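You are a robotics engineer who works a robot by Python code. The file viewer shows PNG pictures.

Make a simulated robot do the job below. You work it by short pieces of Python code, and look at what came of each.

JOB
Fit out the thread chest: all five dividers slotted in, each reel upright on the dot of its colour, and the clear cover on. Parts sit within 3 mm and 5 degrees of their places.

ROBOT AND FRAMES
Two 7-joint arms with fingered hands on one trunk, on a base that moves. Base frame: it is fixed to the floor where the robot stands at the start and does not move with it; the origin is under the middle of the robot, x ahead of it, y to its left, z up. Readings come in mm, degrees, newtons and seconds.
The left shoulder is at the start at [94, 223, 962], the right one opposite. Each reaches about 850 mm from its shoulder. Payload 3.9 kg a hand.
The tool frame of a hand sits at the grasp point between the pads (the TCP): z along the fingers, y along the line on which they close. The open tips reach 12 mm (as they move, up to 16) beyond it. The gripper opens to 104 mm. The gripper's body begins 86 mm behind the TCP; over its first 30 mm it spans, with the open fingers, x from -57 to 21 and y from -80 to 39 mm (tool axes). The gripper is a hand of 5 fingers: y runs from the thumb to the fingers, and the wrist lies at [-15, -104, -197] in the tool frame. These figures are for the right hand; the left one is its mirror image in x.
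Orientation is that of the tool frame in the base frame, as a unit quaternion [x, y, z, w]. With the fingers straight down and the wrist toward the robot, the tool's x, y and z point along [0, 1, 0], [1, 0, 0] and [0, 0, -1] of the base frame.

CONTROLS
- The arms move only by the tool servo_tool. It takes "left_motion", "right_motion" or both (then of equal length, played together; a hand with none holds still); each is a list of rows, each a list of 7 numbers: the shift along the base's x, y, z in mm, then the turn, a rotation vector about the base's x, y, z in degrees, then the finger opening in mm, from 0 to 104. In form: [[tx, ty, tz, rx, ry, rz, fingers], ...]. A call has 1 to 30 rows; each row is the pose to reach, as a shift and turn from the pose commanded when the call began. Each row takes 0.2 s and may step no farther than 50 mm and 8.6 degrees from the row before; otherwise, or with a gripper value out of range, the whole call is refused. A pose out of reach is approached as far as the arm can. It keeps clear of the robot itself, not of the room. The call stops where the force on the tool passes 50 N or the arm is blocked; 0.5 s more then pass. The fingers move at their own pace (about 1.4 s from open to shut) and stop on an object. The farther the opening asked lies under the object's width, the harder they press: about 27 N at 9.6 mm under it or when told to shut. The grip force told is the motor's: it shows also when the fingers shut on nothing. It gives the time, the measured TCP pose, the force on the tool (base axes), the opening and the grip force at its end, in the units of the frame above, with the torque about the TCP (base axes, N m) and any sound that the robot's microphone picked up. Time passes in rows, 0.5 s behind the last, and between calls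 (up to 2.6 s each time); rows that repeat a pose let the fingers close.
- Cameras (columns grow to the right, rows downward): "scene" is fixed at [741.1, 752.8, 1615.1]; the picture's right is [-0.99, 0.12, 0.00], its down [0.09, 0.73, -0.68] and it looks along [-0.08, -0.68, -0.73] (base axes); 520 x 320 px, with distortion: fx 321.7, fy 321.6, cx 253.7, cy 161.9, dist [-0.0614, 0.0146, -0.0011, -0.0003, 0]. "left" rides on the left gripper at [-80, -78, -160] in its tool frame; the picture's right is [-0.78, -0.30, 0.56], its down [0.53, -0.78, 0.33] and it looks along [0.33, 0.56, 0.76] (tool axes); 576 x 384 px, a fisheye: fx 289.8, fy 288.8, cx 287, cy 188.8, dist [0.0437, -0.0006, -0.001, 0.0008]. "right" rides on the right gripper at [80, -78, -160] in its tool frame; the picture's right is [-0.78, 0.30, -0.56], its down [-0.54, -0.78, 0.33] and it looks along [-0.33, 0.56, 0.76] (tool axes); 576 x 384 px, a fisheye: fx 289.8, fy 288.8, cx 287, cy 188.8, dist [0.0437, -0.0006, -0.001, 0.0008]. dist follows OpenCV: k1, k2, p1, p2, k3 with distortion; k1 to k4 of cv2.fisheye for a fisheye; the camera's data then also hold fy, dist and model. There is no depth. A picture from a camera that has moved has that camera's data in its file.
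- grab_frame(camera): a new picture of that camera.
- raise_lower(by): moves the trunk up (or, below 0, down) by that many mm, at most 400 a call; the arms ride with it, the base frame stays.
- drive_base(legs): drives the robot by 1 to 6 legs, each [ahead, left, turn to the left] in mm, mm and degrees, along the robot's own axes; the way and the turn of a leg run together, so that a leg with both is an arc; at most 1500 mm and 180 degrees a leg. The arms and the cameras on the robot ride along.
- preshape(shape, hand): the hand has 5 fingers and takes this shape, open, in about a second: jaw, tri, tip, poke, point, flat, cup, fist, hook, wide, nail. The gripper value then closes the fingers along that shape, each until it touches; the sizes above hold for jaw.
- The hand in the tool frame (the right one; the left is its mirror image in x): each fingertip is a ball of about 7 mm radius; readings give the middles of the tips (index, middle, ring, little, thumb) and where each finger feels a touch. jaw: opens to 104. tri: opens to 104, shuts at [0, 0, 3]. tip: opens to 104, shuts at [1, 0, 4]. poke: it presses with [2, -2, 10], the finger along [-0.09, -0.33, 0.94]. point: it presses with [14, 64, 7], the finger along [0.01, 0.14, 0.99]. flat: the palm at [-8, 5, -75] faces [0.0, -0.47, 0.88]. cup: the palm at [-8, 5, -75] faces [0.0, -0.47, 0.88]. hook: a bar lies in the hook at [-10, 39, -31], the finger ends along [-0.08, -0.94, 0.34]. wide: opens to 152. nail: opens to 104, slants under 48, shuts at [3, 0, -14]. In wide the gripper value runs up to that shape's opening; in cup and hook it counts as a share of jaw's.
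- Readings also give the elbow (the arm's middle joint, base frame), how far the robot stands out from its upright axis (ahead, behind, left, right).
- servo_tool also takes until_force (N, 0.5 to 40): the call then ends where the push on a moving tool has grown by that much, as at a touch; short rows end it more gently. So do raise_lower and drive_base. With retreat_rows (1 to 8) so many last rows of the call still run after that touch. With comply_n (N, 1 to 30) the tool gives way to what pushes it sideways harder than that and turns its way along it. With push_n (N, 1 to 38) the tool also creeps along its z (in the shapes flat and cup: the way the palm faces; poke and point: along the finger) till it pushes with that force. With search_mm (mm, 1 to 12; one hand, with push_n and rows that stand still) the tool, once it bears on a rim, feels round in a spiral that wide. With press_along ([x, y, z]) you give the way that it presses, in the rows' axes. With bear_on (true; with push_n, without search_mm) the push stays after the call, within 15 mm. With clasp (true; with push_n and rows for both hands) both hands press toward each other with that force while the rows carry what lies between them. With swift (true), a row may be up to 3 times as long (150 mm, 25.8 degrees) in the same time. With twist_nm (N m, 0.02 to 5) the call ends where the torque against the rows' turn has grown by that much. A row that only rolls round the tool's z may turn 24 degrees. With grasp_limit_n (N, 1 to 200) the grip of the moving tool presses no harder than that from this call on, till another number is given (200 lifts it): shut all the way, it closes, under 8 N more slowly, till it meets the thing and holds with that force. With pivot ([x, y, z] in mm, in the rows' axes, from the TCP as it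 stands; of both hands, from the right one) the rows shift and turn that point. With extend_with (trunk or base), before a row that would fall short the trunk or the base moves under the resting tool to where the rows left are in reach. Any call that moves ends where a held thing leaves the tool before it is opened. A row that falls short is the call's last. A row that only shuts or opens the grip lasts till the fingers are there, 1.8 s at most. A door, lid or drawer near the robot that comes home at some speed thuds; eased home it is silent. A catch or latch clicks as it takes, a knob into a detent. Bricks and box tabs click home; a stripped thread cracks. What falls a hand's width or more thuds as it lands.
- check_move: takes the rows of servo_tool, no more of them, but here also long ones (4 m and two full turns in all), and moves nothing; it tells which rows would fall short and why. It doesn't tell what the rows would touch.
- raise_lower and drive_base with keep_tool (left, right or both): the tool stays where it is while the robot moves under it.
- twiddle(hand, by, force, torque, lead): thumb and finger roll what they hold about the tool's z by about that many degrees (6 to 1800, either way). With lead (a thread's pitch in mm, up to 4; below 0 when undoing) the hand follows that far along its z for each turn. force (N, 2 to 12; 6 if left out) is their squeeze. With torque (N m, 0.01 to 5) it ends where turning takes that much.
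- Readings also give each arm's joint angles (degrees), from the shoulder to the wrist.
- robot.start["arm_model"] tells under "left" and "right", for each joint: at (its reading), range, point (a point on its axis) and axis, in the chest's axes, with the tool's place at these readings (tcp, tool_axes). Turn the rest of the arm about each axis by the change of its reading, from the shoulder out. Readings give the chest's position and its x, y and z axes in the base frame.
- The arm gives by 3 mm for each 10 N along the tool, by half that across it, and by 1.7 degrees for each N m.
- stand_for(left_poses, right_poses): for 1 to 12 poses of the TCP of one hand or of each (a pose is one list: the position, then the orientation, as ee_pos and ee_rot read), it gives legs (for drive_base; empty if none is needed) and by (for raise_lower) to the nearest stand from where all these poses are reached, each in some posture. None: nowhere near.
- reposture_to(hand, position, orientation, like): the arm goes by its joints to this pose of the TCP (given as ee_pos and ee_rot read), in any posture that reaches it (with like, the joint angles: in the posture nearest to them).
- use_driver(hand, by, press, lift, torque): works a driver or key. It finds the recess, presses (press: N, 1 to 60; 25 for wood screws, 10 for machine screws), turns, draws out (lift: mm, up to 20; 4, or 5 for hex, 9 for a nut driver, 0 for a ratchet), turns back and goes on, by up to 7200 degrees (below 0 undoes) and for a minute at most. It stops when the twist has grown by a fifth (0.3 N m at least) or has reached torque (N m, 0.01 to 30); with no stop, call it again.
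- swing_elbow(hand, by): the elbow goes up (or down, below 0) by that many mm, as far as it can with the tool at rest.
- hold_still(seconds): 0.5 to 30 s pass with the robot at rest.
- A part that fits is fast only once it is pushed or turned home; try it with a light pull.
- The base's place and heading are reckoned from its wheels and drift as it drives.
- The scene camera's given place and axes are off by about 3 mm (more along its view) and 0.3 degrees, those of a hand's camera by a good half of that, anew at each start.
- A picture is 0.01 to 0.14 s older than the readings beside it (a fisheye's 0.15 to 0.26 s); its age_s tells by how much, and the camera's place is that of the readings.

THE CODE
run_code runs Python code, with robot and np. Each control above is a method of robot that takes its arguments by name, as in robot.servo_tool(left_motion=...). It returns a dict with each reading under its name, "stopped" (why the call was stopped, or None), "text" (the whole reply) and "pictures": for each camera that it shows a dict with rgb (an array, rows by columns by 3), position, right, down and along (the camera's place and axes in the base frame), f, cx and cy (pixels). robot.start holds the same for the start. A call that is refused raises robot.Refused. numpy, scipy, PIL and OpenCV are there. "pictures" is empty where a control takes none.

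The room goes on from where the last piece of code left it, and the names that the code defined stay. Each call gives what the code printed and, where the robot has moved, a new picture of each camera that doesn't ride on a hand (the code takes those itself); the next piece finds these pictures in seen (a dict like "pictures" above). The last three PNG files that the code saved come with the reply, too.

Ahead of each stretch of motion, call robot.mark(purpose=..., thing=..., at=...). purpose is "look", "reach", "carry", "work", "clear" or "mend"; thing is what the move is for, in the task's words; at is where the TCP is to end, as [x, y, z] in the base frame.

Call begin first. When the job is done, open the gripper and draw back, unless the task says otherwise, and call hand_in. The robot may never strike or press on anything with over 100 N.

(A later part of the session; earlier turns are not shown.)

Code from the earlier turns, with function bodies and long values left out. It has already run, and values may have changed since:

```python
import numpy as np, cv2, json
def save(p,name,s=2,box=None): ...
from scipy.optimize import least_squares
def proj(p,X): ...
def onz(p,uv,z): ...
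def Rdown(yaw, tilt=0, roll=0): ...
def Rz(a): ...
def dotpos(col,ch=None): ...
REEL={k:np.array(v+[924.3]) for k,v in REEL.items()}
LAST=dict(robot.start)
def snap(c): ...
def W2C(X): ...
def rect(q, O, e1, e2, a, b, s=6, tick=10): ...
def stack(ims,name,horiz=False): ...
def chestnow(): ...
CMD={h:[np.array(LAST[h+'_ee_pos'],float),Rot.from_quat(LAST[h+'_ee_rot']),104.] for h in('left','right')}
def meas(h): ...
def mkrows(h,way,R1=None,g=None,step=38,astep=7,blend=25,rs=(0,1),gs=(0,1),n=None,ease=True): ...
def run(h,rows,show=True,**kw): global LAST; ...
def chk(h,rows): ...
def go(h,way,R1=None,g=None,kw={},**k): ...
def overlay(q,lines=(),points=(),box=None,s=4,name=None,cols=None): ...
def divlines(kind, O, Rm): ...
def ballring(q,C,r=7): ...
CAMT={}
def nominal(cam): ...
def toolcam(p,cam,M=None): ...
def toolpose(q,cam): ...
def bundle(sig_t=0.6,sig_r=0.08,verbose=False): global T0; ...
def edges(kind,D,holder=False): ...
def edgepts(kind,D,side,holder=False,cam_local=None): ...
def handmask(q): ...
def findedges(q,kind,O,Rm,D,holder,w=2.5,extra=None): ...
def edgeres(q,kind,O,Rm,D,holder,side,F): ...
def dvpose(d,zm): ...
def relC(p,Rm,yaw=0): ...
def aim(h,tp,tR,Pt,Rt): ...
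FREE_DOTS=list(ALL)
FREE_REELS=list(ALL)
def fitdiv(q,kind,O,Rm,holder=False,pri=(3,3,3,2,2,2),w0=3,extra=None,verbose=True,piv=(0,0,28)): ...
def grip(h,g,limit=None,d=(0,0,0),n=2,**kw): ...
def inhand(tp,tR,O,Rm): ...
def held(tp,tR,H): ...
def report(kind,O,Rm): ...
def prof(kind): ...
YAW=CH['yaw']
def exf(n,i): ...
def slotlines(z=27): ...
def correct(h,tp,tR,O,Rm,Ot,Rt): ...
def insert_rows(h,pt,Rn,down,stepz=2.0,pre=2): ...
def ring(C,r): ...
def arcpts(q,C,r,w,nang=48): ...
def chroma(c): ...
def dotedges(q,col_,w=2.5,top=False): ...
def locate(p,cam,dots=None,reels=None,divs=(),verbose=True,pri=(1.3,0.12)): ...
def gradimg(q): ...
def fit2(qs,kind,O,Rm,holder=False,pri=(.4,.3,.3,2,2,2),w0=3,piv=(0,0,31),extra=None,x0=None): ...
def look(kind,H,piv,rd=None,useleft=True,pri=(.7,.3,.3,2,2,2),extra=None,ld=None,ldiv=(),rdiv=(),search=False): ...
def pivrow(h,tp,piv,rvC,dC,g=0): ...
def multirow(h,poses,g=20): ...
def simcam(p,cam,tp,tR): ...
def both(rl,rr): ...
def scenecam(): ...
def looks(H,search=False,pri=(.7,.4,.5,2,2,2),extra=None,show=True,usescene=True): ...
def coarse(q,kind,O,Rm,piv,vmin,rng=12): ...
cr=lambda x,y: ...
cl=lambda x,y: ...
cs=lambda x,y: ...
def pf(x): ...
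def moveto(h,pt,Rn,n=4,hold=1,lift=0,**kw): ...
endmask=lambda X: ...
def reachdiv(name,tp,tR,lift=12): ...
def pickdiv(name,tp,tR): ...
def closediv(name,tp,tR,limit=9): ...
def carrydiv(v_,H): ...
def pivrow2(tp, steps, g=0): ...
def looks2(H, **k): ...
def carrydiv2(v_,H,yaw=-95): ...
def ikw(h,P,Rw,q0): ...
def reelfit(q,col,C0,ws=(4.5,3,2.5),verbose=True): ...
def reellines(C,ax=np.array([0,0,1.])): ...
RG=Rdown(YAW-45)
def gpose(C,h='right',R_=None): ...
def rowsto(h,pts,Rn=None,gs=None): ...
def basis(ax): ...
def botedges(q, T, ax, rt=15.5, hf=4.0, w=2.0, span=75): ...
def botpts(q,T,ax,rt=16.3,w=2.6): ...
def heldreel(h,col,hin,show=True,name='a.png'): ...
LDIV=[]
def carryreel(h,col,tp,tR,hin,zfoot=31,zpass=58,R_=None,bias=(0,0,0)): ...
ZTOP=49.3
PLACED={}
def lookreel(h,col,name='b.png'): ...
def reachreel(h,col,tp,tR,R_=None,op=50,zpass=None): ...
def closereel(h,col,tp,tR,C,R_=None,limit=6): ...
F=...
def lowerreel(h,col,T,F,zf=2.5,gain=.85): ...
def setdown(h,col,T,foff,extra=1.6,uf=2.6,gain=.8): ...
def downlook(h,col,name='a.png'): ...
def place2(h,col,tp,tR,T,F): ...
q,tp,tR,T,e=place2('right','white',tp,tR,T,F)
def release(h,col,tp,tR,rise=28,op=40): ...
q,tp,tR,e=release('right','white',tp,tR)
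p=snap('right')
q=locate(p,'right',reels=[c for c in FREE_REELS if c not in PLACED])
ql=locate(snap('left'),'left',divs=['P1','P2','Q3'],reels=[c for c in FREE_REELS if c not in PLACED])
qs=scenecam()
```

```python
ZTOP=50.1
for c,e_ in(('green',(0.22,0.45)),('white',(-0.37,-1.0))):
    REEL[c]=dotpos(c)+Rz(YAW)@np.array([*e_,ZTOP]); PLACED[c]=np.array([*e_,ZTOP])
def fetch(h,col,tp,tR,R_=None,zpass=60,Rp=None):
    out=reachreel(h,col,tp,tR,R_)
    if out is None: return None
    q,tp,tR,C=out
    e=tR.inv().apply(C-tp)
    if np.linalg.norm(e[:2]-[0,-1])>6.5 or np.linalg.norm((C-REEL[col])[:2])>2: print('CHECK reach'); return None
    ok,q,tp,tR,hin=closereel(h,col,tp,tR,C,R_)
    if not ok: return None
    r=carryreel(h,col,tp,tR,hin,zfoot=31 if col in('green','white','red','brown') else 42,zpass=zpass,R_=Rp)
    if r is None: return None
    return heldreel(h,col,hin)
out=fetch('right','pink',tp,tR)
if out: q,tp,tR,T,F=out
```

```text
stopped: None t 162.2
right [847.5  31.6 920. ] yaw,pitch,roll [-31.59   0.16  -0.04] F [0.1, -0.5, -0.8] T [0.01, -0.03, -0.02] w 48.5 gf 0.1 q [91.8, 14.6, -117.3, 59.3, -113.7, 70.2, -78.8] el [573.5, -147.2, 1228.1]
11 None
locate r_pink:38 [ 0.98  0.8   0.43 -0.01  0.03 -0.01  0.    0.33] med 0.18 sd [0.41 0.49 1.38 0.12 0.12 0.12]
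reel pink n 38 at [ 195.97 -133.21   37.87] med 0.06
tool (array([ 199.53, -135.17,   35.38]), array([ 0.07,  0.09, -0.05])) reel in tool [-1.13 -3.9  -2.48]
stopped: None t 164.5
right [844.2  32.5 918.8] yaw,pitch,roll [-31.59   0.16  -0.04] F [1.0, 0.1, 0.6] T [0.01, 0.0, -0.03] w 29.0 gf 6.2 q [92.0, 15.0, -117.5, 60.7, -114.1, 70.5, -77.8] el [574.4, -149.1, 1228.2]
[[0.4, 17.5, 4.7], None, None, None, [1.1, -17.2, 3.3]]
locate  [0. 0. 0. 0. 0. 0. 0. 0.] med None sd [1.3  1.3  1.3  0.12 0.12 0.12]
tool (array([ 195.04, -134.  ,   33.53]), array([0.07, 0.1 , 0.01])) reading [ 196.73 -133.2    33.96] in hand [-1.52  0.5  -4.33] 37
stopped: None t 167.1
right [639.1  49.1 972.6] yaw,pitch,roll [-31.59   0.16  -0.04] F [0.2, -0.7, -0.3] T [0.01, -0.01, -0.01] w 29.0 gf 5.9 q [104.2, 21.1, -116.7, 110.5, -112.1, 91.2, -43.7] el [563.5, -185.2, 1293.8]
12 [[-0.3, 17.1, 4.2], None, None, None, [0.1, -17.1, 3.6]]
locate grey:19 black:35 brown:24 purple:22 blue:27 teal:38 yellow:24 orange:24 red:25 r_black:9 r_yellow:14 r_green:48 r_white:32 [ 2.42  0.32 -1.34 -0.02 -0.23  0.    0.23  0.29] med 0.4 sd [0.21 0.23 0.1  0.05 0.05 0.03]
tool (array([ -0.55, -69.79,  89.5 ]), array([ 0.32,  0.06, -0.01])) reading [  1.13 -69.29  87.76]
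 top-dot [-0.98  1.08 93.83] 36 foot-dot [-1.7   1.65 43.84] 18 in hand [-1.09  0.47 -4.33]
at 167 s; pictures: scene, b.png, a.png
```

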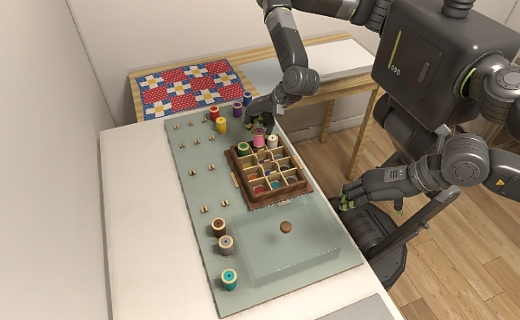

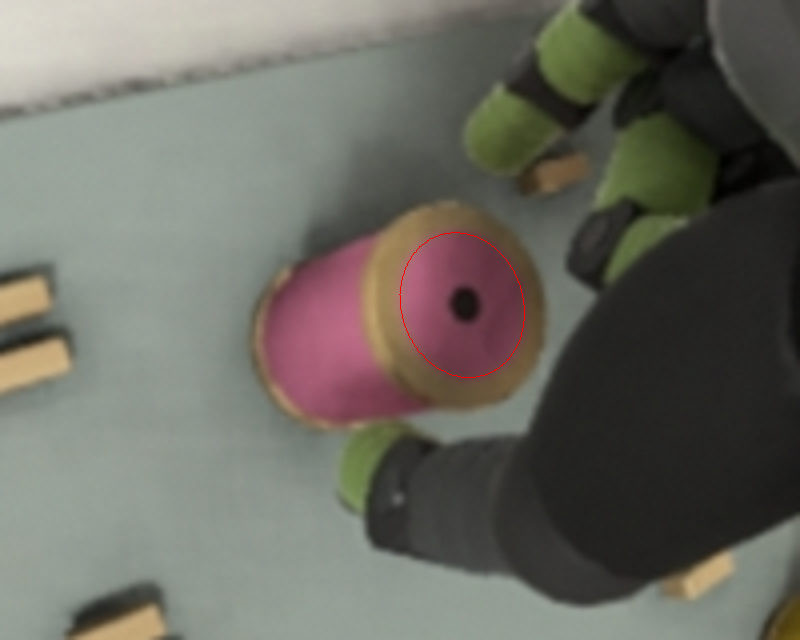

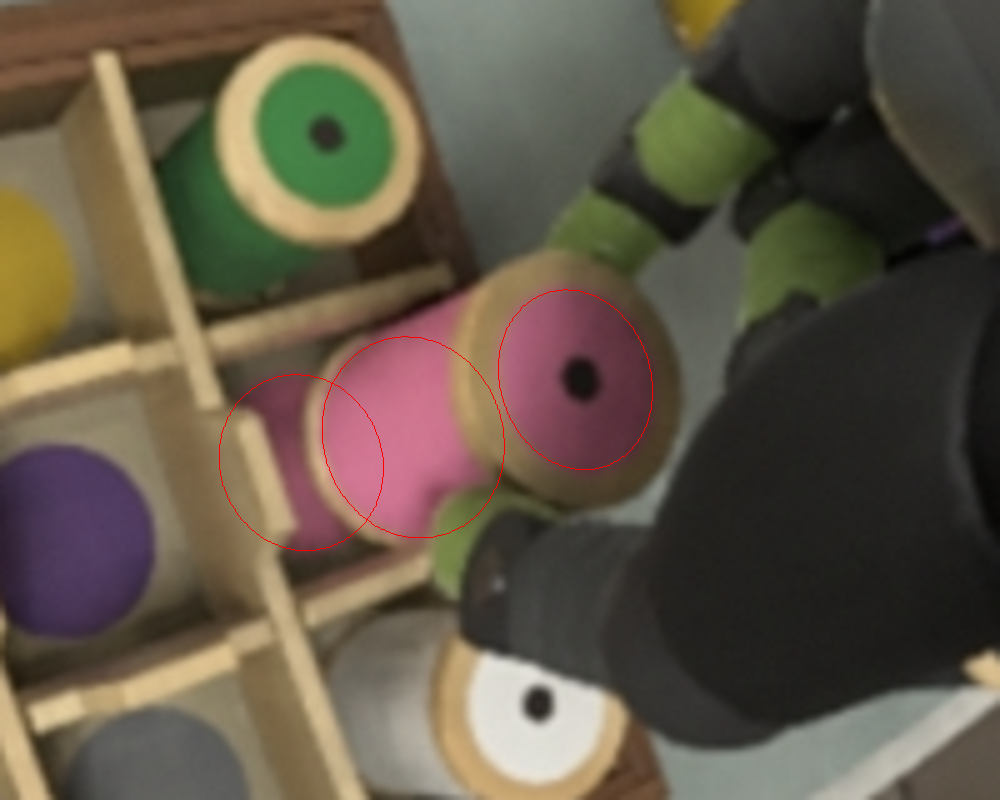

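```python
def lowerreel(h,col,T,F,zf=2.0,gain=.8):
    D=dotpos(col); d=(D-(0.35*T+0.65*F))*gain; dz=T[2]-ZTOP-D[2]-zf
    prof_=((.8,.08),(1,.3),(1,.6),(1,.86),(1,1),(1,1)) if dz<34 else ((.8,.05),(1,.2),(1,.45),(1,.7),(1,.9),(1,1),(1,1))
    rows=[[float(d[0]*f),float(d[1]*f),float(-dz*s),0,0,0,0] for f,s in prof_]
    r=run(h,rows); print(r.get(h+'_touch')); return r
q,tp,tR,T,e=place2('right','pink',tp,tR,T,F)
```

```text
stopped: None t 168.7
right [640.1  46.9 931.5] yaw,pitch,roll [-31.59   0.16  -0.04] F [-1.1, 0.1, -0.5] T [-0.01, 0.02, 0.0] w 29.0 gf 6.2 q [99.6, 20.2, -119.5, 108.6, -116.7, 88.8, -41.6] el [570.2, -181.4, 1270.5]
[[0.1, 16.2, 4.1], None, None, None, [0.2, -17.3, 3.0]]
locate grey:14 black:25 brown:19 purple:23 blue:25 teal:32 yellow:27 orange:26 red:28 r_yellow:18 r_red:33 r_green:48 r_white:19 [ 0.9  -0.88 -1.83 -0.04 -0.06 -0.11  0.24  0.23] med 0.37 sd [0.15 0.2  0.04 0.05 0.03 0.03]
tool (array([  0.68, -71.41,  47.69]), array([0.13, 0.04, 0.04])) reading [  1.59 -71.66  46.66]
 top-dot [ 0.27 -0.51 52.02] 37 foot-dot [ 0.27 -0.51  2.02] 4 in hand [-1.06  0.47 -4.33]
stopped: stopped in row 4 (right hand): the force on the tool changed by as much as was asked; the commanded pose now lies on the row's line, as far along as the tool got t 170.1
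right [639.4  46.7 928.8] yaw,pitch,roll [-31.59   0.16  -0.04] F [-0.2, -1.0, 0.8] T [-0.01, 0.01, 0.0] w 29.3 gf 5.9 q [99.4, 20.0, -119.6, 108.5, -116.9, 88.7, -41.5] el [572.2, -179.6, 1268.6]
[[-0.3, 17.5, 4.0], None, None, None, [0.7, -17.2, 3.6]]
locate grey:15 black:24 brown:19 purple:22 blue:25 teal:33 yellow:28 orange:26 red:28 r_yellow:25 r_red:46 r_green:48 r_white:17 [ 0.14  2.21 -0.15  0.11  0.15 -0.06  0.22  0.14] med 0.44 sd [0.15 0.22 0.04 0.05 0.03 0.04]
DOWN pink [-0.17  1.5  50.1 ] 40 in hand [-0.1  -0.75 -6.62] tool [  0.43 -70.96  43.48]
at 170 s; pictures: scene, a.png
```

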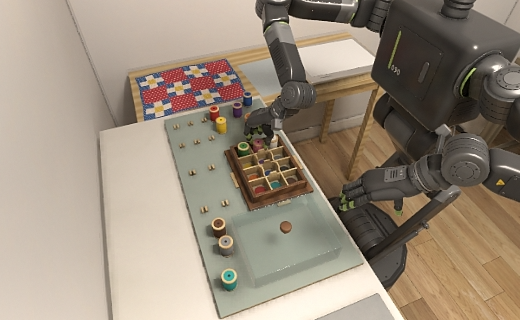

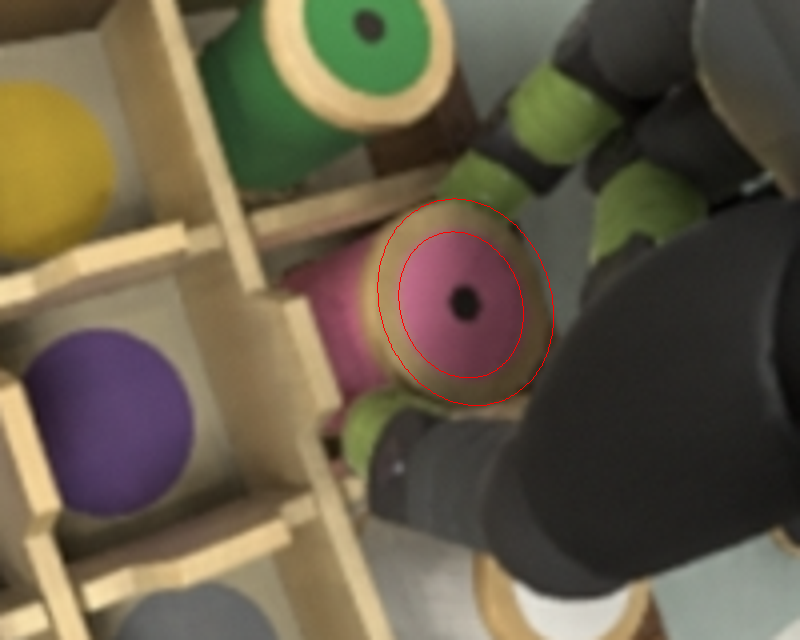

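```python
print(LAST['right_fingertips'])
q,tp,tR,e=release('right','pink',tp,tR)
```

```text
[[-0.1, 22.6, 4.0], [-8.1, -2.4, -59.4], [-24.9, -4.5, -64.9], [-37.4, -6.3, -70.9], [0.7, -23.2, 2.8]]
stopped: None t 172.3
right [639.6  47.1 955.9] yaw,pitch,roll [-31.59   0.16  -0.04] F [-0.5, 0.7, -0.2] T [0.03, -0.01, -0.02] w 41.0 gf 0.1 q [102.2, 20.9, -117.7, 109.9, -114.2, 90.4, -42.8] el [567.4, -182.9, 1284.1]
locate grey:19 black:34 brown:23 purple:22 blue:25 teal:37 yellow:25 orange:27 red:26 r_black:8 r_yellow:21 r_red:16 r_green:48 r_white:18 [-0.19  1.35 -0.74  0.11  0.05 -0.1   0.24  0.25] med 0.48 sd [0.17 0.21 0.05 0.05 0.03 0.03]
tool (array([ -0.35, -70.27,  70.24]), array([0.02, 0.  , 0.06])) expected [  0.4 -71.   71.5]
PLACED pink [-0.17  1.15 50.1 ] 48
at 172 s; pictures: scene, c.png
```

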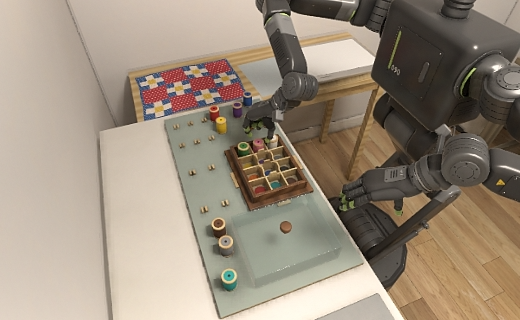

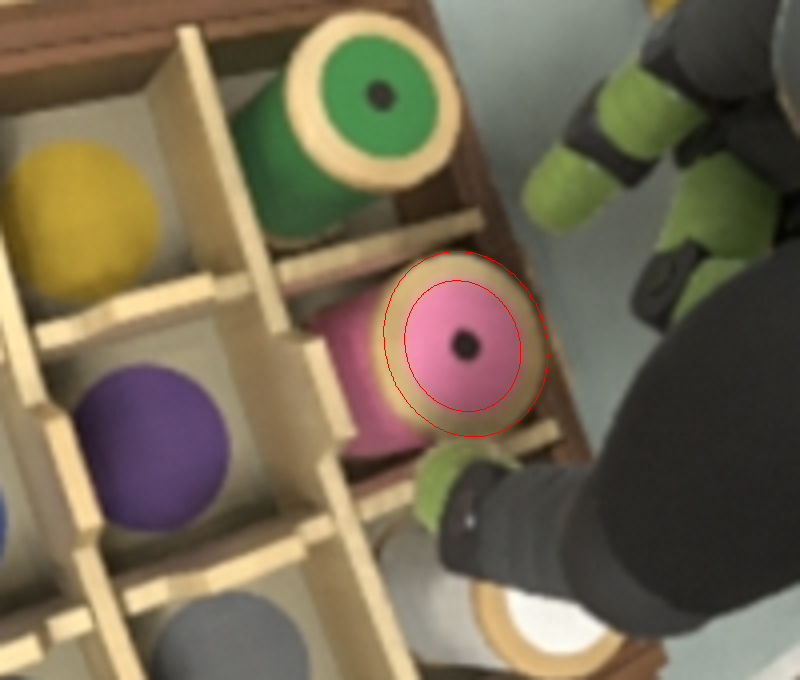

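```python
def heldreel(h,col,hin,show=True,name='a.png',fixz=False):
    p=snap(h); q=locate(p,h,divs=LDIV); tp,tR=toolpose(q,h)
    T0=tp+tR.apply(hin); T,n=reelfit(q,col,T0,verbose=False)
    if not fixz:
        ft=np.array(LAST[h+'_fingertips']); ym=(ft[0,1]+ft[4,1])/2+YOFF[h]
        dr=tR.inv().apply(T-q['position']); y=tR.inv().apply(T-tp)[1]; s=np.clip(0.75*(ym-y)/dr[1],-3/dr[2],3/dr[2])
        T=T+(T-q['position'])*s; print(' ymid',round(ym,2),'y',round(y,2),'dz',round(s*dr[2],2))
    B=T-[0,0,46]; nb=0
    for it in range(2):
        ax=(T-B)/np.linalg.norm(T-B); uv=botpts(q,T,ax,w=(3.2,2.4)[it]); nb=len(uv)
        if nb<7: break
        P=onz(q,uv,B[2])[:,:2]
        so=least_squares(lambda x: np.r_[(np.linalg.norm(P-x,axis=1)-16.1)/.3,(x-T[:2])/1.0],B[:2],loss='cauchy',f_scale=1.5); B[:2]=so.x
    ax=(T-B)/np.linalg.norm(T-B); F=T-ax*50; D=dotpos(col)
    print('tool',relC(tp,tR,-45),'reading',relC(*meas(h),-45)[0]); print(' top-dot',(W2C(T)-W2C(D)).round(2),n,'foot-dot',(W2C(F)-W2C(D)).round(2),nb,'in hand',tR.inv().apply(T-tp).round(2))
    if show:
        uv=proj(q,T)[0]; bx=(int(uv[0]-115),int(uv[1]-75),int(uv[0]+115),int(uv[1]+85))
        overlay(q,[ring(T,12.1),ring(T-ax*46,16.1),ring(D,16.6)],box=bx,s=4,name=name)
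    return q,tp,tR,T,F
YOFF={'right':-0.3,'left':0.0}
def place2(h,col,tp,tR,T,F):
    hin=tR.inv().apply(T-tp); foff=(F-T)*[1,1,0]
    r=lowerreel(h,col,T,F)
    q,tp,tR,T,F=heldreel(h,col,hin,show=False,fixz=True)
    if np.linalg.norm((T-dotpos(col))[:2])>4.5 or r.get('stopped'): print('CHECK'); return q,tp,tR,T,None
    r=setdown(h,col,T,foff)
    return downlook(h,col,name='d.png')
def onereel(h,col,tp,tR,R_=None,Rp=None):
    out=fetch(h,col,tp,tR,R_,Rp=Rp)
    if not out: return None
    q,tp,tR,T,F=out; D=dotpos(col)
    if np.linalg.norm((F-T)[:2])>2.2 or np.linalg.norm((F-D)[:2])>5.5: print('CHECK hover'); return 'hover',q,tp,tR,T,F
    q,tp,tR,T,e=place2(h,col,tp,tR,T,F)
    if e is None or np.linalg.norm(e[:2])>1.7: print('CHECK down'); return 'down',q,tp,tR,T,e
    q,tp,tR,e=release(h,col,tp,tR)
    return 'done',q,tp,tR,None,e
out=onereel('right','yellow',tp,tR)
if out: st,q,tp,tR,T,e=out; print(st)
```

```text
stopped: None t 174.3
right [751.3 -88.6 920. ] yaw,pitch,roll [-31.59   0.16  -0.04] F [-0.2, -0.5, 0.2] T [0.0, -0.01, -0.01] w 48.7 gf 0.0 q [100.6, 39.5, -125.3, 99.0, -124.0, 73.0, -63.2] el [543.4, -290.4, 1265.2]
9 None
locate r_purple:38 r_yellow:47 r_orange:16 r_green:17 [ 3.14  0.36 -3.56  0.33 -0.3   0.05  0.    0.28] med 0.48 sd [0.35 0.43 0.22 0.13 0.1  0.06]
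reel yellow n 45 at [  75.67 -227.13   37.87] med 0.08
tool (array([  78.46, -229.75,   39.03]), array([ 0.24, -0.3 ,  0.29])) reel in tool [-0.1  -3.83  1.16]
stopped: None t 176.6
right [749.1 -87.5 913.2] yaw,pitch,roll [-31.95   0.26   0.01] F [-0.2, 0.7, -0.5] T [0.03, -0.01, 0.0] w 30.6 gf 6.0 q [100.0, 39.0, -125.3, 99.0, -124.3, 73.3, -62.0] el [546.2, -286.5, 1261.9]
[[1.1, 16.4, 4.1], None, None, None, [-0.1, -16.9, 3.1]]
locate r_purple:34 r_orange:20 r_green:17 [-1.1   1.19 -2.05  0.61 -0.04  0.01  0.    0.14] med 0.26 sd [0.4  0.38 0.26 0.13 0.08 0.11]
tool (array([  76.4 , -226.81,   29.58]), array([-0.09, -0.33, -0.13])) reading [  76.29 -227.75   28.36] in hand [-0.72  0.48 -8.29] 29
CHECK GRIP
at 177 s; pictures: scene, b.png
```

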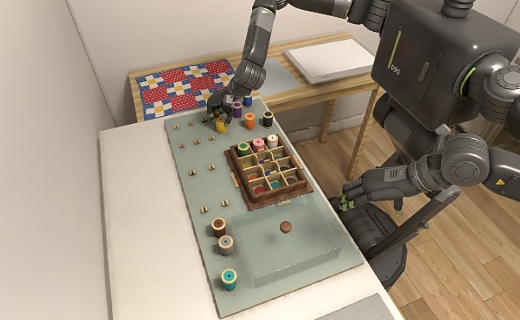

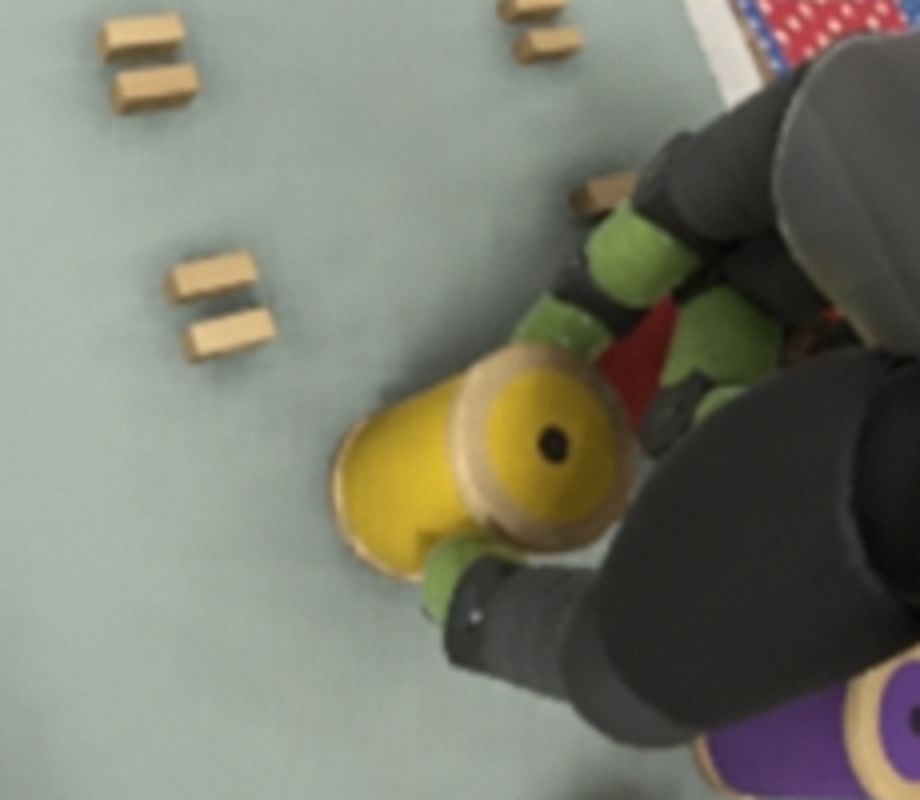

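```python
def closereel(h,col,tp,tR,C,R_=None,limit=6):
    R_=RG if R_ is None else R_
    # height from the reading (the picture lags behind the sinking hand)
    zr=meas(h)[0][2]-0.7; ray_=C-(tp+tR.apply(CAMT[h][0])); 
    G=gpose(C,h,R_); pt,Rn=aim(h,tp,tR,G,R_); p0=CMD[h][0]; d=(pt-p0)*[.8,.8,0]; d[2]=G[2]-zr+0.5; pt=p0+d; print(' trim',d.round(1))
    if np.linalg.norm(d)>1.5:
        rows=rowsto(h,[pt],Rn,[44]); rows+=[rows[-1][:6]+[0]]
    else: rows=[[0,0,0,0,0,0,0]]
    r=run(h,rows,grasp_limit_n=limit); print(r.get(h+'_touch'))
    if col in FREE_REELS: FREE_REELS.remove(col)
    p=snap(h); q=locate(p,h,divs=LDIV); tp,tR=toolpose(q,h)
    C,n=reelfit(q,col,C,verbose=False); hin=tR.inv().apply(C-tp); print('tool',relC(tp,tR,-45),'reading',relC(*meas(h),-45)[0],'in hand',hin.round(2),n)
    ok=n>20 and 25<r[h+'_gripper_width']<33.5 and abs(hin[0])<3.5 and -7.5<hin[2]<-1
    if not ok: print('CHECK GRIP'); save(p,'b.png',4,box=(150,130,380,330) if h=='right' else (196,130,426,330))
    return ok,q,tp,tR,hin
p=snap('right'); q=locate(p,'right'); tp,tR=toolpose(q,'right'); C,n=reelfit(q,'yellow',REEL['yellow']); hin=tR.inv().apply(C-tp); print(hin)
r=carryreel('right','yellow',tp,tR,hin,zfoot=42,zpass=60,R_=Rdown(YAW-55))
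q,tp,tR,T,F=heldreel('right','yellow',hin)
```

```text
locate r_purple:34 r_orange:20 r_green:17 [-1.11  1.17 -2.04  0.6  -0.04 -0.    0.    0.14] med 0.23 sd [0.4  0.38 0.26 0.13 0.08 0.1 ]
reel yellow n 32 at [  76.19 -227.56   37.87] med 0.09
[-0.66  0.44 -8.3 ]
stopped: None t 179.2
right [676.2 103.7 969.5] yaw,pitch,roll [-41.84   0.55  -0.38] F [-0.4, 0.1, -0.7] T [0.03, 0.02, 0.0] w 30.5 gf 5.8 q [100.0, 10.0, -114.0, 89.9, -106.2, 93.8, -44.4] el [568.3, -120.9, 1278.9]
12 [[0.2, 16.7, 3.6], None, None, None, [0.5, -17.1, 2.7]]
locate grey:8 black:10 blue:21 teal:32 orange:22 red:29 r_white:37 [ 2.5   0.49 -2.75 -0.11  0.18 -0.01  0.12  0.49] med 0.33 sd [0.59 0.49 0.27 0.12 0.12 0.06]
 ymid -0.0 y 0.67 dz -0.98
tool (array([ 47.04, -24.49,  85.86]), array([ -0.05,   0.71, -10.26])) reading [ 49.93 -24.83  84.66]
 top-dot [-1.11 -0.88 95.14] 32 foot-dot [-1.76 -0.46 45.14] 21 in hand [-0.44  0.17 -9.28]
at 179 s; pictures: scene, a.png
```

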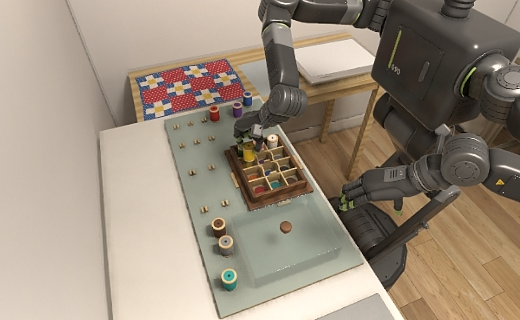

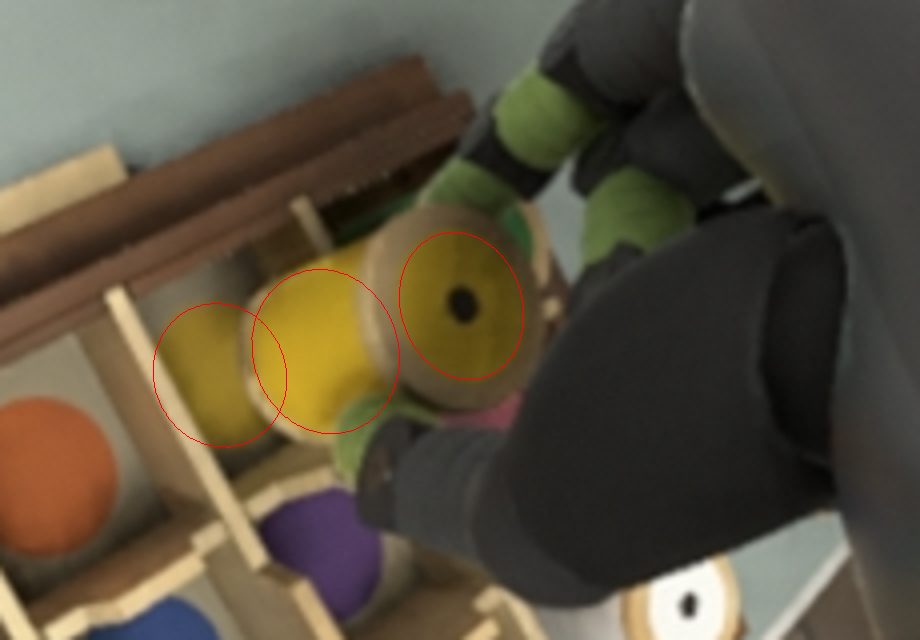

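```python
q,tp,tR,T,e=place2('right','yellow',tp,tR,T,F)
```

```text
stopped: None t 180.7
right [676.4 105.2 926. ] yaw,pitch,roll [-41.84   0.44  -0.43] F [-0.4, -0.3, 1.0] T [-0.01, 0.0, -0.02] w 31.5 gf 6.0 q [95.6, 8.5, -116.5, 87.2, -109.5, 90.8, -42.9] el [564.8, -114.4, 1252.8]
[[0.7, 17.2, 4.1], None, None, None, [2.1, -17.1, 3.5]]
locate blue:15 teal:18 orange:28 red:33 r_red:40 r_white:36 [ 1.77  0.56 -1.5  -0.17 -0.03 -0.21  0.22  0.12] med 0.44 sd [0.4  0.22 0.15 0.06 0.07 0.06]
tool (array([ 48.79, -23.62,  42.49]), array([  0.04,   0.73, -10.04])) reading [ 50.47 -23.42  41.16]
 top-dot [ 1.06  0.34 51.78] 35 foot-dot [1.77 0.69 1.78] 13 in hand [ 0.11  0.11 -9.28]
stopped: stopped in row 4 (right hand): the force on the tool changed by as much as was asked; the commanded pose now lies on the row's line, as far along as the tool got t 182.1
right [675.2 104.4 924.3] yaw,pitch,roll [-41.59   0.6   -0.49] F [-0.7, -0.9, 0.4] T [0.0, 0.01, 0.02] w 31.7 gf 6.1 q [95.5, 8.5, -116.5, 87.3, -109.5, 90.8, -42.8] el [568.9, -113.2, 1251.6]
[[0.3, 16.3, 3.8], None, None, None, [0.6, -16.6, 2.6]]
locate blue:13 teal:17 orange:27 red:31 r_red:33 r_white:30 [-0.73  0.84  0.6   0.01  0.09 -0.12  0.23  0.09] med 0.39 sd [0.38 0.21 0.15 0.06 0.07 0.06]
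DOWN yellow [ 0.65  1.28 50.1 ] 31 in hand [  0.    -0.19 -10.59] tool [ 48.63 -22.88  39.51]
at 182 s; pictures: scene, d.png
```

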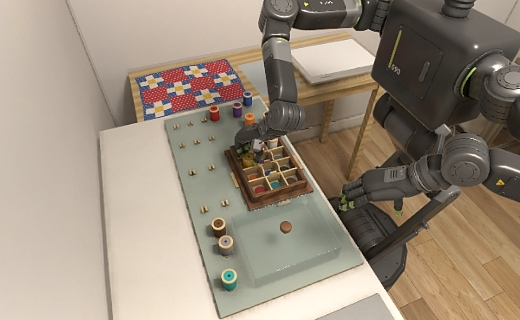

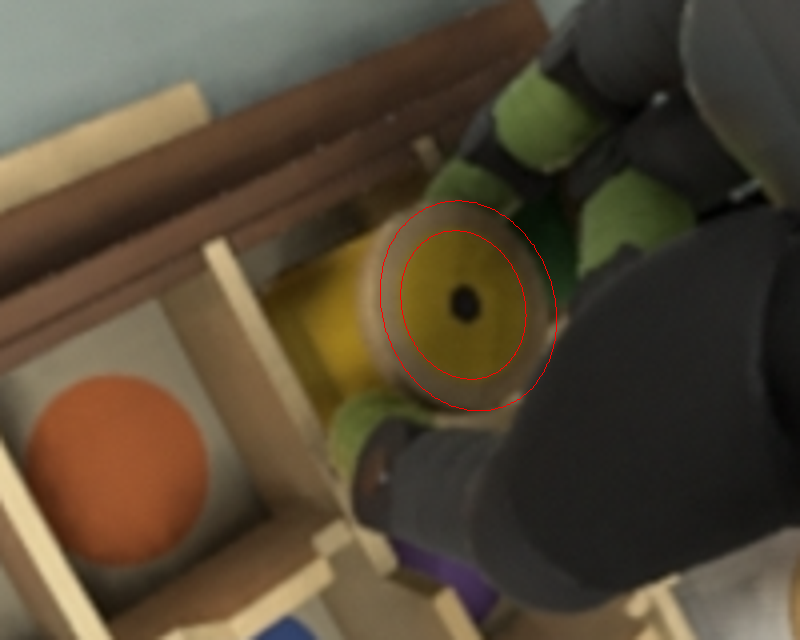

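```python
q,tp,tR,e=release('right','yellow',tp,tR,rise=30)
DZ=3.0
out=fetch('right','purple',tp,tR)
if out: q,tp,tR,T,F=out
```

```text
stopped: None t 184.2
right [675.1 104.1 954.5] yaw,pitch,roll [-41.59   0.6   -0.49] F [0.0, -0.7, 0.6] T [-0.01, 0.03, 0.02] w 41.6 gf 0.0 q [98.6, 9.5, -114.7, 89.1, -107.3, 92.9, -43.9] el [567.4, -120.1, 1270.4]
locate grey:8 blue:20 teal:25 orange:23 red:28 r_red:29 r_green:18 r_white:42 [0.34 2.17 0.67 0.29 0.   0.02 0.17 0.21] med 0.47 sd [0.28 0.2  0.1  0.04 0.05 0.04]
tool (array([ 47.56, -22.99,  69.12]), array([ 0.04,  0.37, -9.91])) expected [ 48.6 -22.9  69.5]
PLACED yellow [ 0.18  1.73 50.1 ] 47
stopped: None t 187.5
right [ 689.3 -164.1  920.3] yaw,pitch,roll [-32.     0.31  -0.09] F [0.7, 0.2, 0.8] T [0.0, 0.03, 0.0] w 49.2 gf 0.1 q [99.0, 57.4, -123.6, 115.7, -134.0, 77.7, -63.4] el [495.0, -372.7, 1249.9]
12 None
locate r_purple:48 r_orange:48 r_red:48 [ 1.16  0.37 -0.34  0.01  0.1   0.03  0.    0.32] med 0.18 sd [0.41 0.31 0.12 0.09 0.12 0.06]
reel purple n 48 at [  -1.88 -287.     37.87] med 0.05
tool (array([  -1.6 , -289.83,   34.75]), array([-0.05,  0.2 , -0.47])) reel in tool [ 1.77 -2.22 -3.11]
 trim [-0.1  1.7  0.6]
stopped: None t 189.3
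right [ 689.3 -161.8  920.8] yaw,pitch,roll [-31.43  -0.21   0.14] F [-0.5, -0.3, -0.4] T [0.0, 0.0, 0.01] w 29.2 gf 5.5 q [98.9, 57.4, -123.6, 116.0, -134.7, 77.7, -63.2] el [495.0, -372.7, 1249.9]
[[-0.6, 15.4, 4.0], None, None, None, [-0.3, -17.8, 2.9]]
locate r_blue:14 r_orange:48 r_red:48 [-0.13  0.8   0.14 -0.05  0.08 -0.09  0.    0.33] med 0.21 sd [0.33 0.32 0.11 0.09 0.1  0.04]
tool (array([   0.43, -288.03,   34.62]), array([-0.21, -0.15, -0.03])) reading [   0.83 -286.08   35.96] in hand [-1.01 -1.66 -3.25] 48
stopped: None t 193.2
right [628.6  93.9 975. ] yaw,pitch,roll [-31.02   0.29   0.43] F [-0.1, 0.4, 0.3] T [0.0, 0.01, 0.05] w 29.3 gf 6.6 q [98.2, 15.4, -109.9, 105.4, -113.7, 96.8, -43.9] el [572.5, -150.4, 1269.9]
13 [[0.0, 15.7, 3.2], None, None, None, [-0.8, -17.8, 3.4]]
locate grey:17 black:36 brown:36 blue:30 teal:40 orange:9 red:24 r_brown:19 r_green:44 r_pink:19 r_yellow:48 [-0.33 -0.52 -0.89 -0.07 -0.07  0.07  0.24  0.22] med 0.46 sd [0.26 0.26 0.14 0.06 0.06 0.03]
 ymid -1.95 y -1.64 dz -0.49
tool (array([  1.  , -21.65,  88.53]), array([ 0.57, -0.12,  0.36])) reading [  1.36 -23.28  90.16]
 top-dot [-0.93  3.04 92.28] 48 foot-dot [-0.89  3.65 42.29] 31 in hand [-0.83 -1.87 -3.74]
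at 193 s; pictures: scene, c.png, b.png, a.png
```

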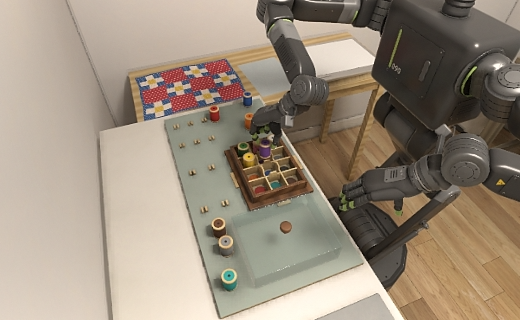

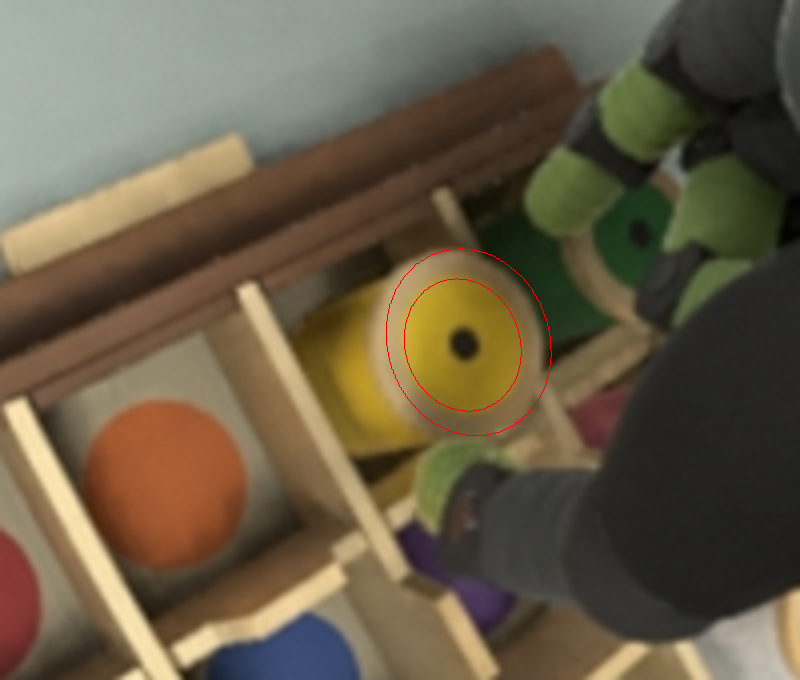

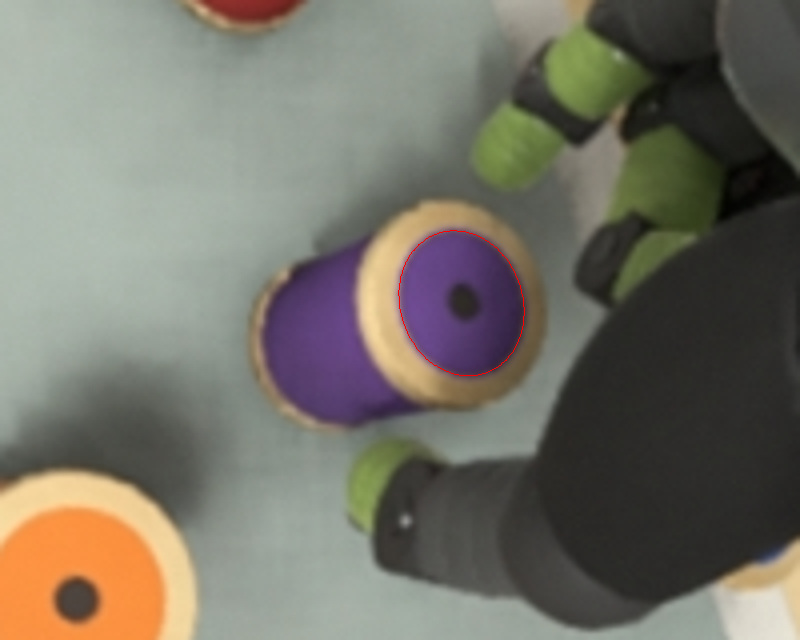

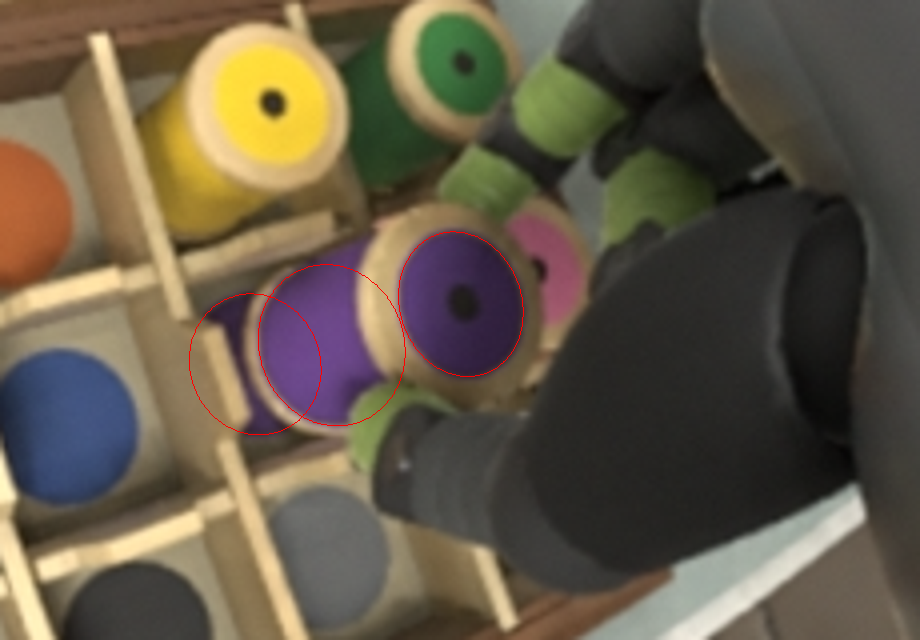

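```python
q,tp,tR,T,e=place2('right','purple',tp,tR,T,F)
```

```text
stopped: None t 194.7
right [631.   92.5 933.6] yaw,pitch,roll [-31.08   0.24   0.27] F [0.7, 0.2, -0.6] T [-0.01, 0.01, 0.01] w 29.3 gf 6.1 q [94.2, 14.7, -112.9, 103.5, -117.8, 94.1, -42.5] el [571.2, -147.9, 1246.2]
[[0.4, 16.1, 4.1], None, None, None, [-1.0, -17.9, 3.1]]
locate grey:10 black:33 brown:26 blue:26 teal:36 orange:18 red:27 r_red:35 r_green:30 r_yellow:48 [ 1.21  1.46 -0.98  0.18  0.16 -0.05  0.23  0.27] med 0.32 sd [0.13 0.19 0.06 0.04 0.03 0.03]
tool (array([  1.69, -25.76,  50.76]), array([ 0.26, -0.21,  0.48])) reading [  3.36 -25.2   48.76]
 top-dot [-0.22 -1.07 54.5 ] 48 foot-dot [ 0.03 -1.11  4.5 ] 10 in hand [-0.83 -1.85 -3.74]
stopped: stopped in row 4 (right hand): the force on the tool changed by as much as was asked; the commanded pose now lies on the row's line, as far along as the tool got t 196.1
right [630.9  92.4 931.5] yaw,pitch,roll [-30.92   0.29   0.43] F [-0.8, 0.6, 1.2] T [-0.01, 0.04, 0.0] w 29.1 gf 6.3 q [93.9, 14.6, -113.1, 103.1, -118.0, 93.9, -42.4] el [571.7, -147.5, 1244.8]
[[-0.5, 15.5, 4.9], None, None, None, [-0.1, -18.2, 3.2]]
locate grey:8 black:35 brown:26 blue:27 teal:37 orange:19 red:27 r_red:39 r_green:29 r_yellow:48 [ 0.57  2.24  0.69  0.12  0.07 -0.02  0.2   0.26] med 0.34 sd [0.12 0.19 0.06 0.04 0.03 0.03]
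DOWN purple [ 0.4   0.01 50.1 ] 48 in hand [-0.89 -1.95 -3.88] tool [  2.43 -24.7   46.22]
at 196 s; pictures: scene, d.png
```

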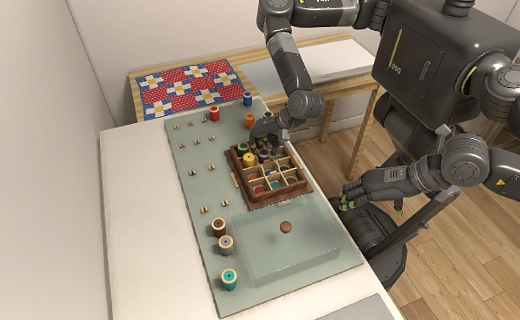

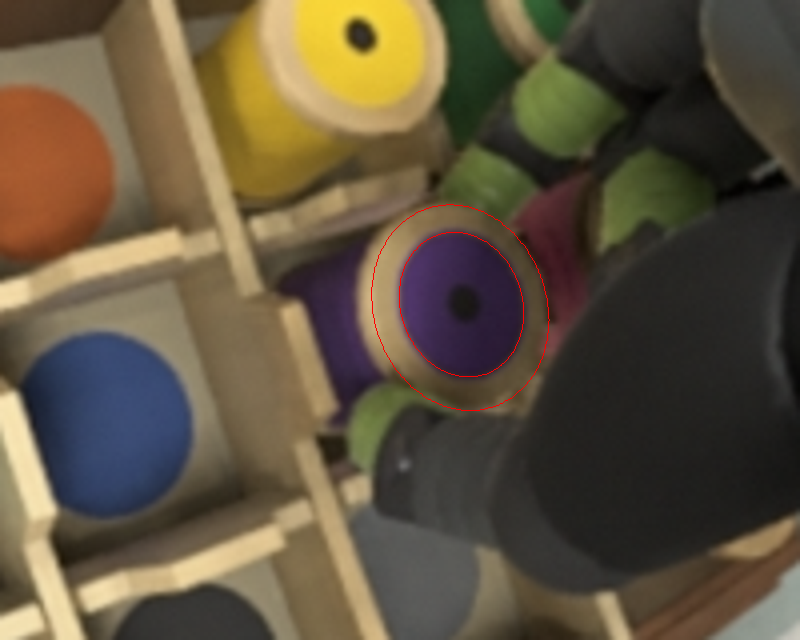

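```python
q,tp,tR,e=release('right','purple',tp,tR)
DZ=3.5
out=onereel('right','orange',tp,tR)
if out: st,q,tp,tR,T,e=out; print(st)
```

```text
stopped: None t 198.3
right [633.3  92.7 959.5] yaw,pitch,roll [-30.92   0.29   0.43] F [-0.6, 0.5, 0.3] T [-0.04, 0.01, 0.02] w 42.0 gf 0.1 q [96.7, 15.5, -111.1, 104.6, -115.4, 95.6, -43.7] el [573.2, -153.3, 1263.2]
locate grey:11 black:34 brown:37 blue:26 teal:36 orange:13 red:26 r_red:17 r_green:36 r_pink:29 r_yellow:48 [ 0.75  2.69  0.82  0.23  0.06 -0.04  0.2   0.28] med 0.32 sd [0.15 0.21 0.06 0.05 0.03 0.03]
tool (array([  2.41, -25.45,  73.98]), array([ 0.29, -0.33,  0.57])) expected [  2.4 -24.7  74.2]
PLACED purple [ 0.26  0.12 50.1 ] 48
stopped: None t 201.0
right [651.3 -96.8 920.4] yaw,pitch,roll [-31.43   0.1    0.06] F [-0.1, 0.5, -0.2] T [0.0, 0.01, 0.01] w 48.4 gf 0.1 q [97.2, 47.1, -121.8, 120.7, -131.8, 85.8, -51.7] el [525.4, -326.5, 1251.6]
10 None
locate r_black:39 r_orange:48 r_red:48 r_green:33 r_white:27 r_pink:42 [-0.52  0.69 -0.63 -0.02  0.3  -0.29  0.    0.43] med 0.96 sd [0.26 0.16 0.09 0.04 0.07 0.05]
reel orange n 48 at [ -22.19 -212.25   37.87] med 0.05
tool (array([ -21.38, -214.09,   35.58]), array([-0.23,  0.2 ,  0.07])) reel in tool [ 0.72 -1.87 -2.29]
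 trim [-0.3  0.9  0. ]
stopped: None t 202.4
right [651.5 -96.5 920.7] yaw,pitch,roll [-31.43   0.1    0.06] F [-0.4, 0.2, -0.8] T [0.01, -0.02, 0.0] w 31.8 gf 6.5 q [97.2, 47.1, -121.8, 120.7, -131.8, 85.8, -51.7] el [525.4, -326.5, 1251.6]
[[0.6, 15.8, 4.6], None, None, None, [-0.5, -17.9, 3.4]]
locate r_black:40 r_red:48 r_green:34 r_white:28 r_pink:45 [-0.82  0.97 -1.14 -0.01  0.35 -0.2   0.    0.34] med 0.59 sd [0.26 0.18 0.07 0.05 0.07 0.05]
tool (array([ -21.42, -213.33,   35.97]), array([-0.27,  0.13, -0.01])) reading [ -20.72 -213.77   35.86] in hand [ 0.33 -1.   -1.9 ] 48
stopped: None t 206.3
right [664.8 149.6 973.3] yaw,pitch,roll [-31.43   0.34   0.32] F [0.3, -0.2, -0.8] T [0.01, -0.02, -0.01] w 31.5 gf 6.1 q [96.9, 6.4, -109.4, 88.5, -112.3, 94.0, -50.9] el [566.8, -101.5, 1265.5]
13 [[0.3, 15.8, 4.3], None, None, None, [-0.5, -18.6, 2.1]]
locate grey:11 black:22 brown:13 blue:19 teal:41 red:22 r_brown:48 r_white:42 r_yellow:13 [ 0.99 -0.09  0.85 -0.25 -0.27  0.09  0.24  0.43] med 0.37 sd [0.17 0.28 0.11 0.06 0.04 0.03]
 ymid -1.4 y -0.51 dz -1.38
tool (array([48.69, 23.21, 87.82]), array([ 0.71, -0.05, -0.16])) reading [49.53 22.46 88.46]
 top-dot [ 0.5   0.64 91.13] 48 foot-dot [ 0.14  1.37 41.14] 22 in hand [ 0.91 -1.18 -3.29]
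stopped: None t 207.8
right [665.4 149.5 934.9] yaw,pitch,roll [-31.43   0.34   0.32] F [0.4, 0.1, -0.1] T [0.0, 0.02, -0.03] w 31.5 gf 6.0 q [93.1, 5.3, -112.0, 86.5, -115.3, 91.3, -49.3] el [564.1, -97.2, 1241.4]
[[0.0, 16.4, 3.9], None, None, None, [-0.8, -18.0, 2.8]]
locate grey:11 black:14 teal:38 red:32 r_brown:48 r_red:36 [ 0.64  1.59 -1.6   0.11 -0.08  0.11  0.26  0.04] med 0.66 sd [0.13 0.2  0.07 0.04 0.02 0.02]
tool (array([48.81, 23.4 , 50.25]), array([ 0.39, -0.22,  0.03])) reading [50.09 22.22 50.06]
 top-dot [ 0.51  0.84 53.55] 48 foot-dot [1.16 1.81 3.56] 10 in hand [ 0.84 -1.24 -3.29]
stopped: stopped in row 4 (right hand): the force on the tool changed by as much as was asked; the commanded pose now lies on the row's line, as far along as the tool got t 209.2
right [665.6 150.  931.8] yaw,pitch,roll [-31.43   0.34   0.32] F [-0.6, -1.0, 0.8] T [0.0, -0.02, -0.05] w 31.9 gf 6.6 q [92.9, 5.4, -112.2, 86.5, -115.5, 91.1, -49.2] el [565.6, -97.4, 1240.3]
[[0.0, 16.3, 4.0], None, None, None, [0.0, -18.3, 3.3]]
locate grey:11 black:13 teal:32 red:27 r_brown:48 r_red:36 [ 1.24  1.57 -0.59  0.01 -0.05  0.07  0.33  0.01] med 0.77 sd [0.12 0.22 0.08 0.04 0.02 0.02]
DOWN orange [ 0.13 -0.7  50.1 ] 48 in hand [ 0.61 -1.17 -3.23] tool [48.54 22.06 46.86]
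stopped: None t 211.3
right [666.9 147.9 960.8] yaw,pitch,roll [-31.43   0.34   0.32] F [0.5, -0.3, -0.2] T [0.03, 0.0, 0.01] w 42.5 gf 0.0 q [95.8, 6.2, -110.3, 88.0, -113.3, 93.0, -50.5] el [565.5, -103.2, 1257.2]
locate grey:11 black:19 brown:10 teal:39 red:26 r_brown:48 r_white:47 r_yellow:31 [-0.48 -0.39  0.51 -0.33 -0.3   0.11  0.21  0.37] med 0.47 sd [0.17 0.26 0.1  0.06 0.04 0.03]
tool (array([49.6 , 21.75, 74.2 ]), array([ 0.75,  0.  , -0.17])) expected [48.5 22.1 74.9]
PLACED orange [ 0.   -0.77 50.1 ] 48
done
at 211 s; pictures: scene, a.png, d.png, c.png
```

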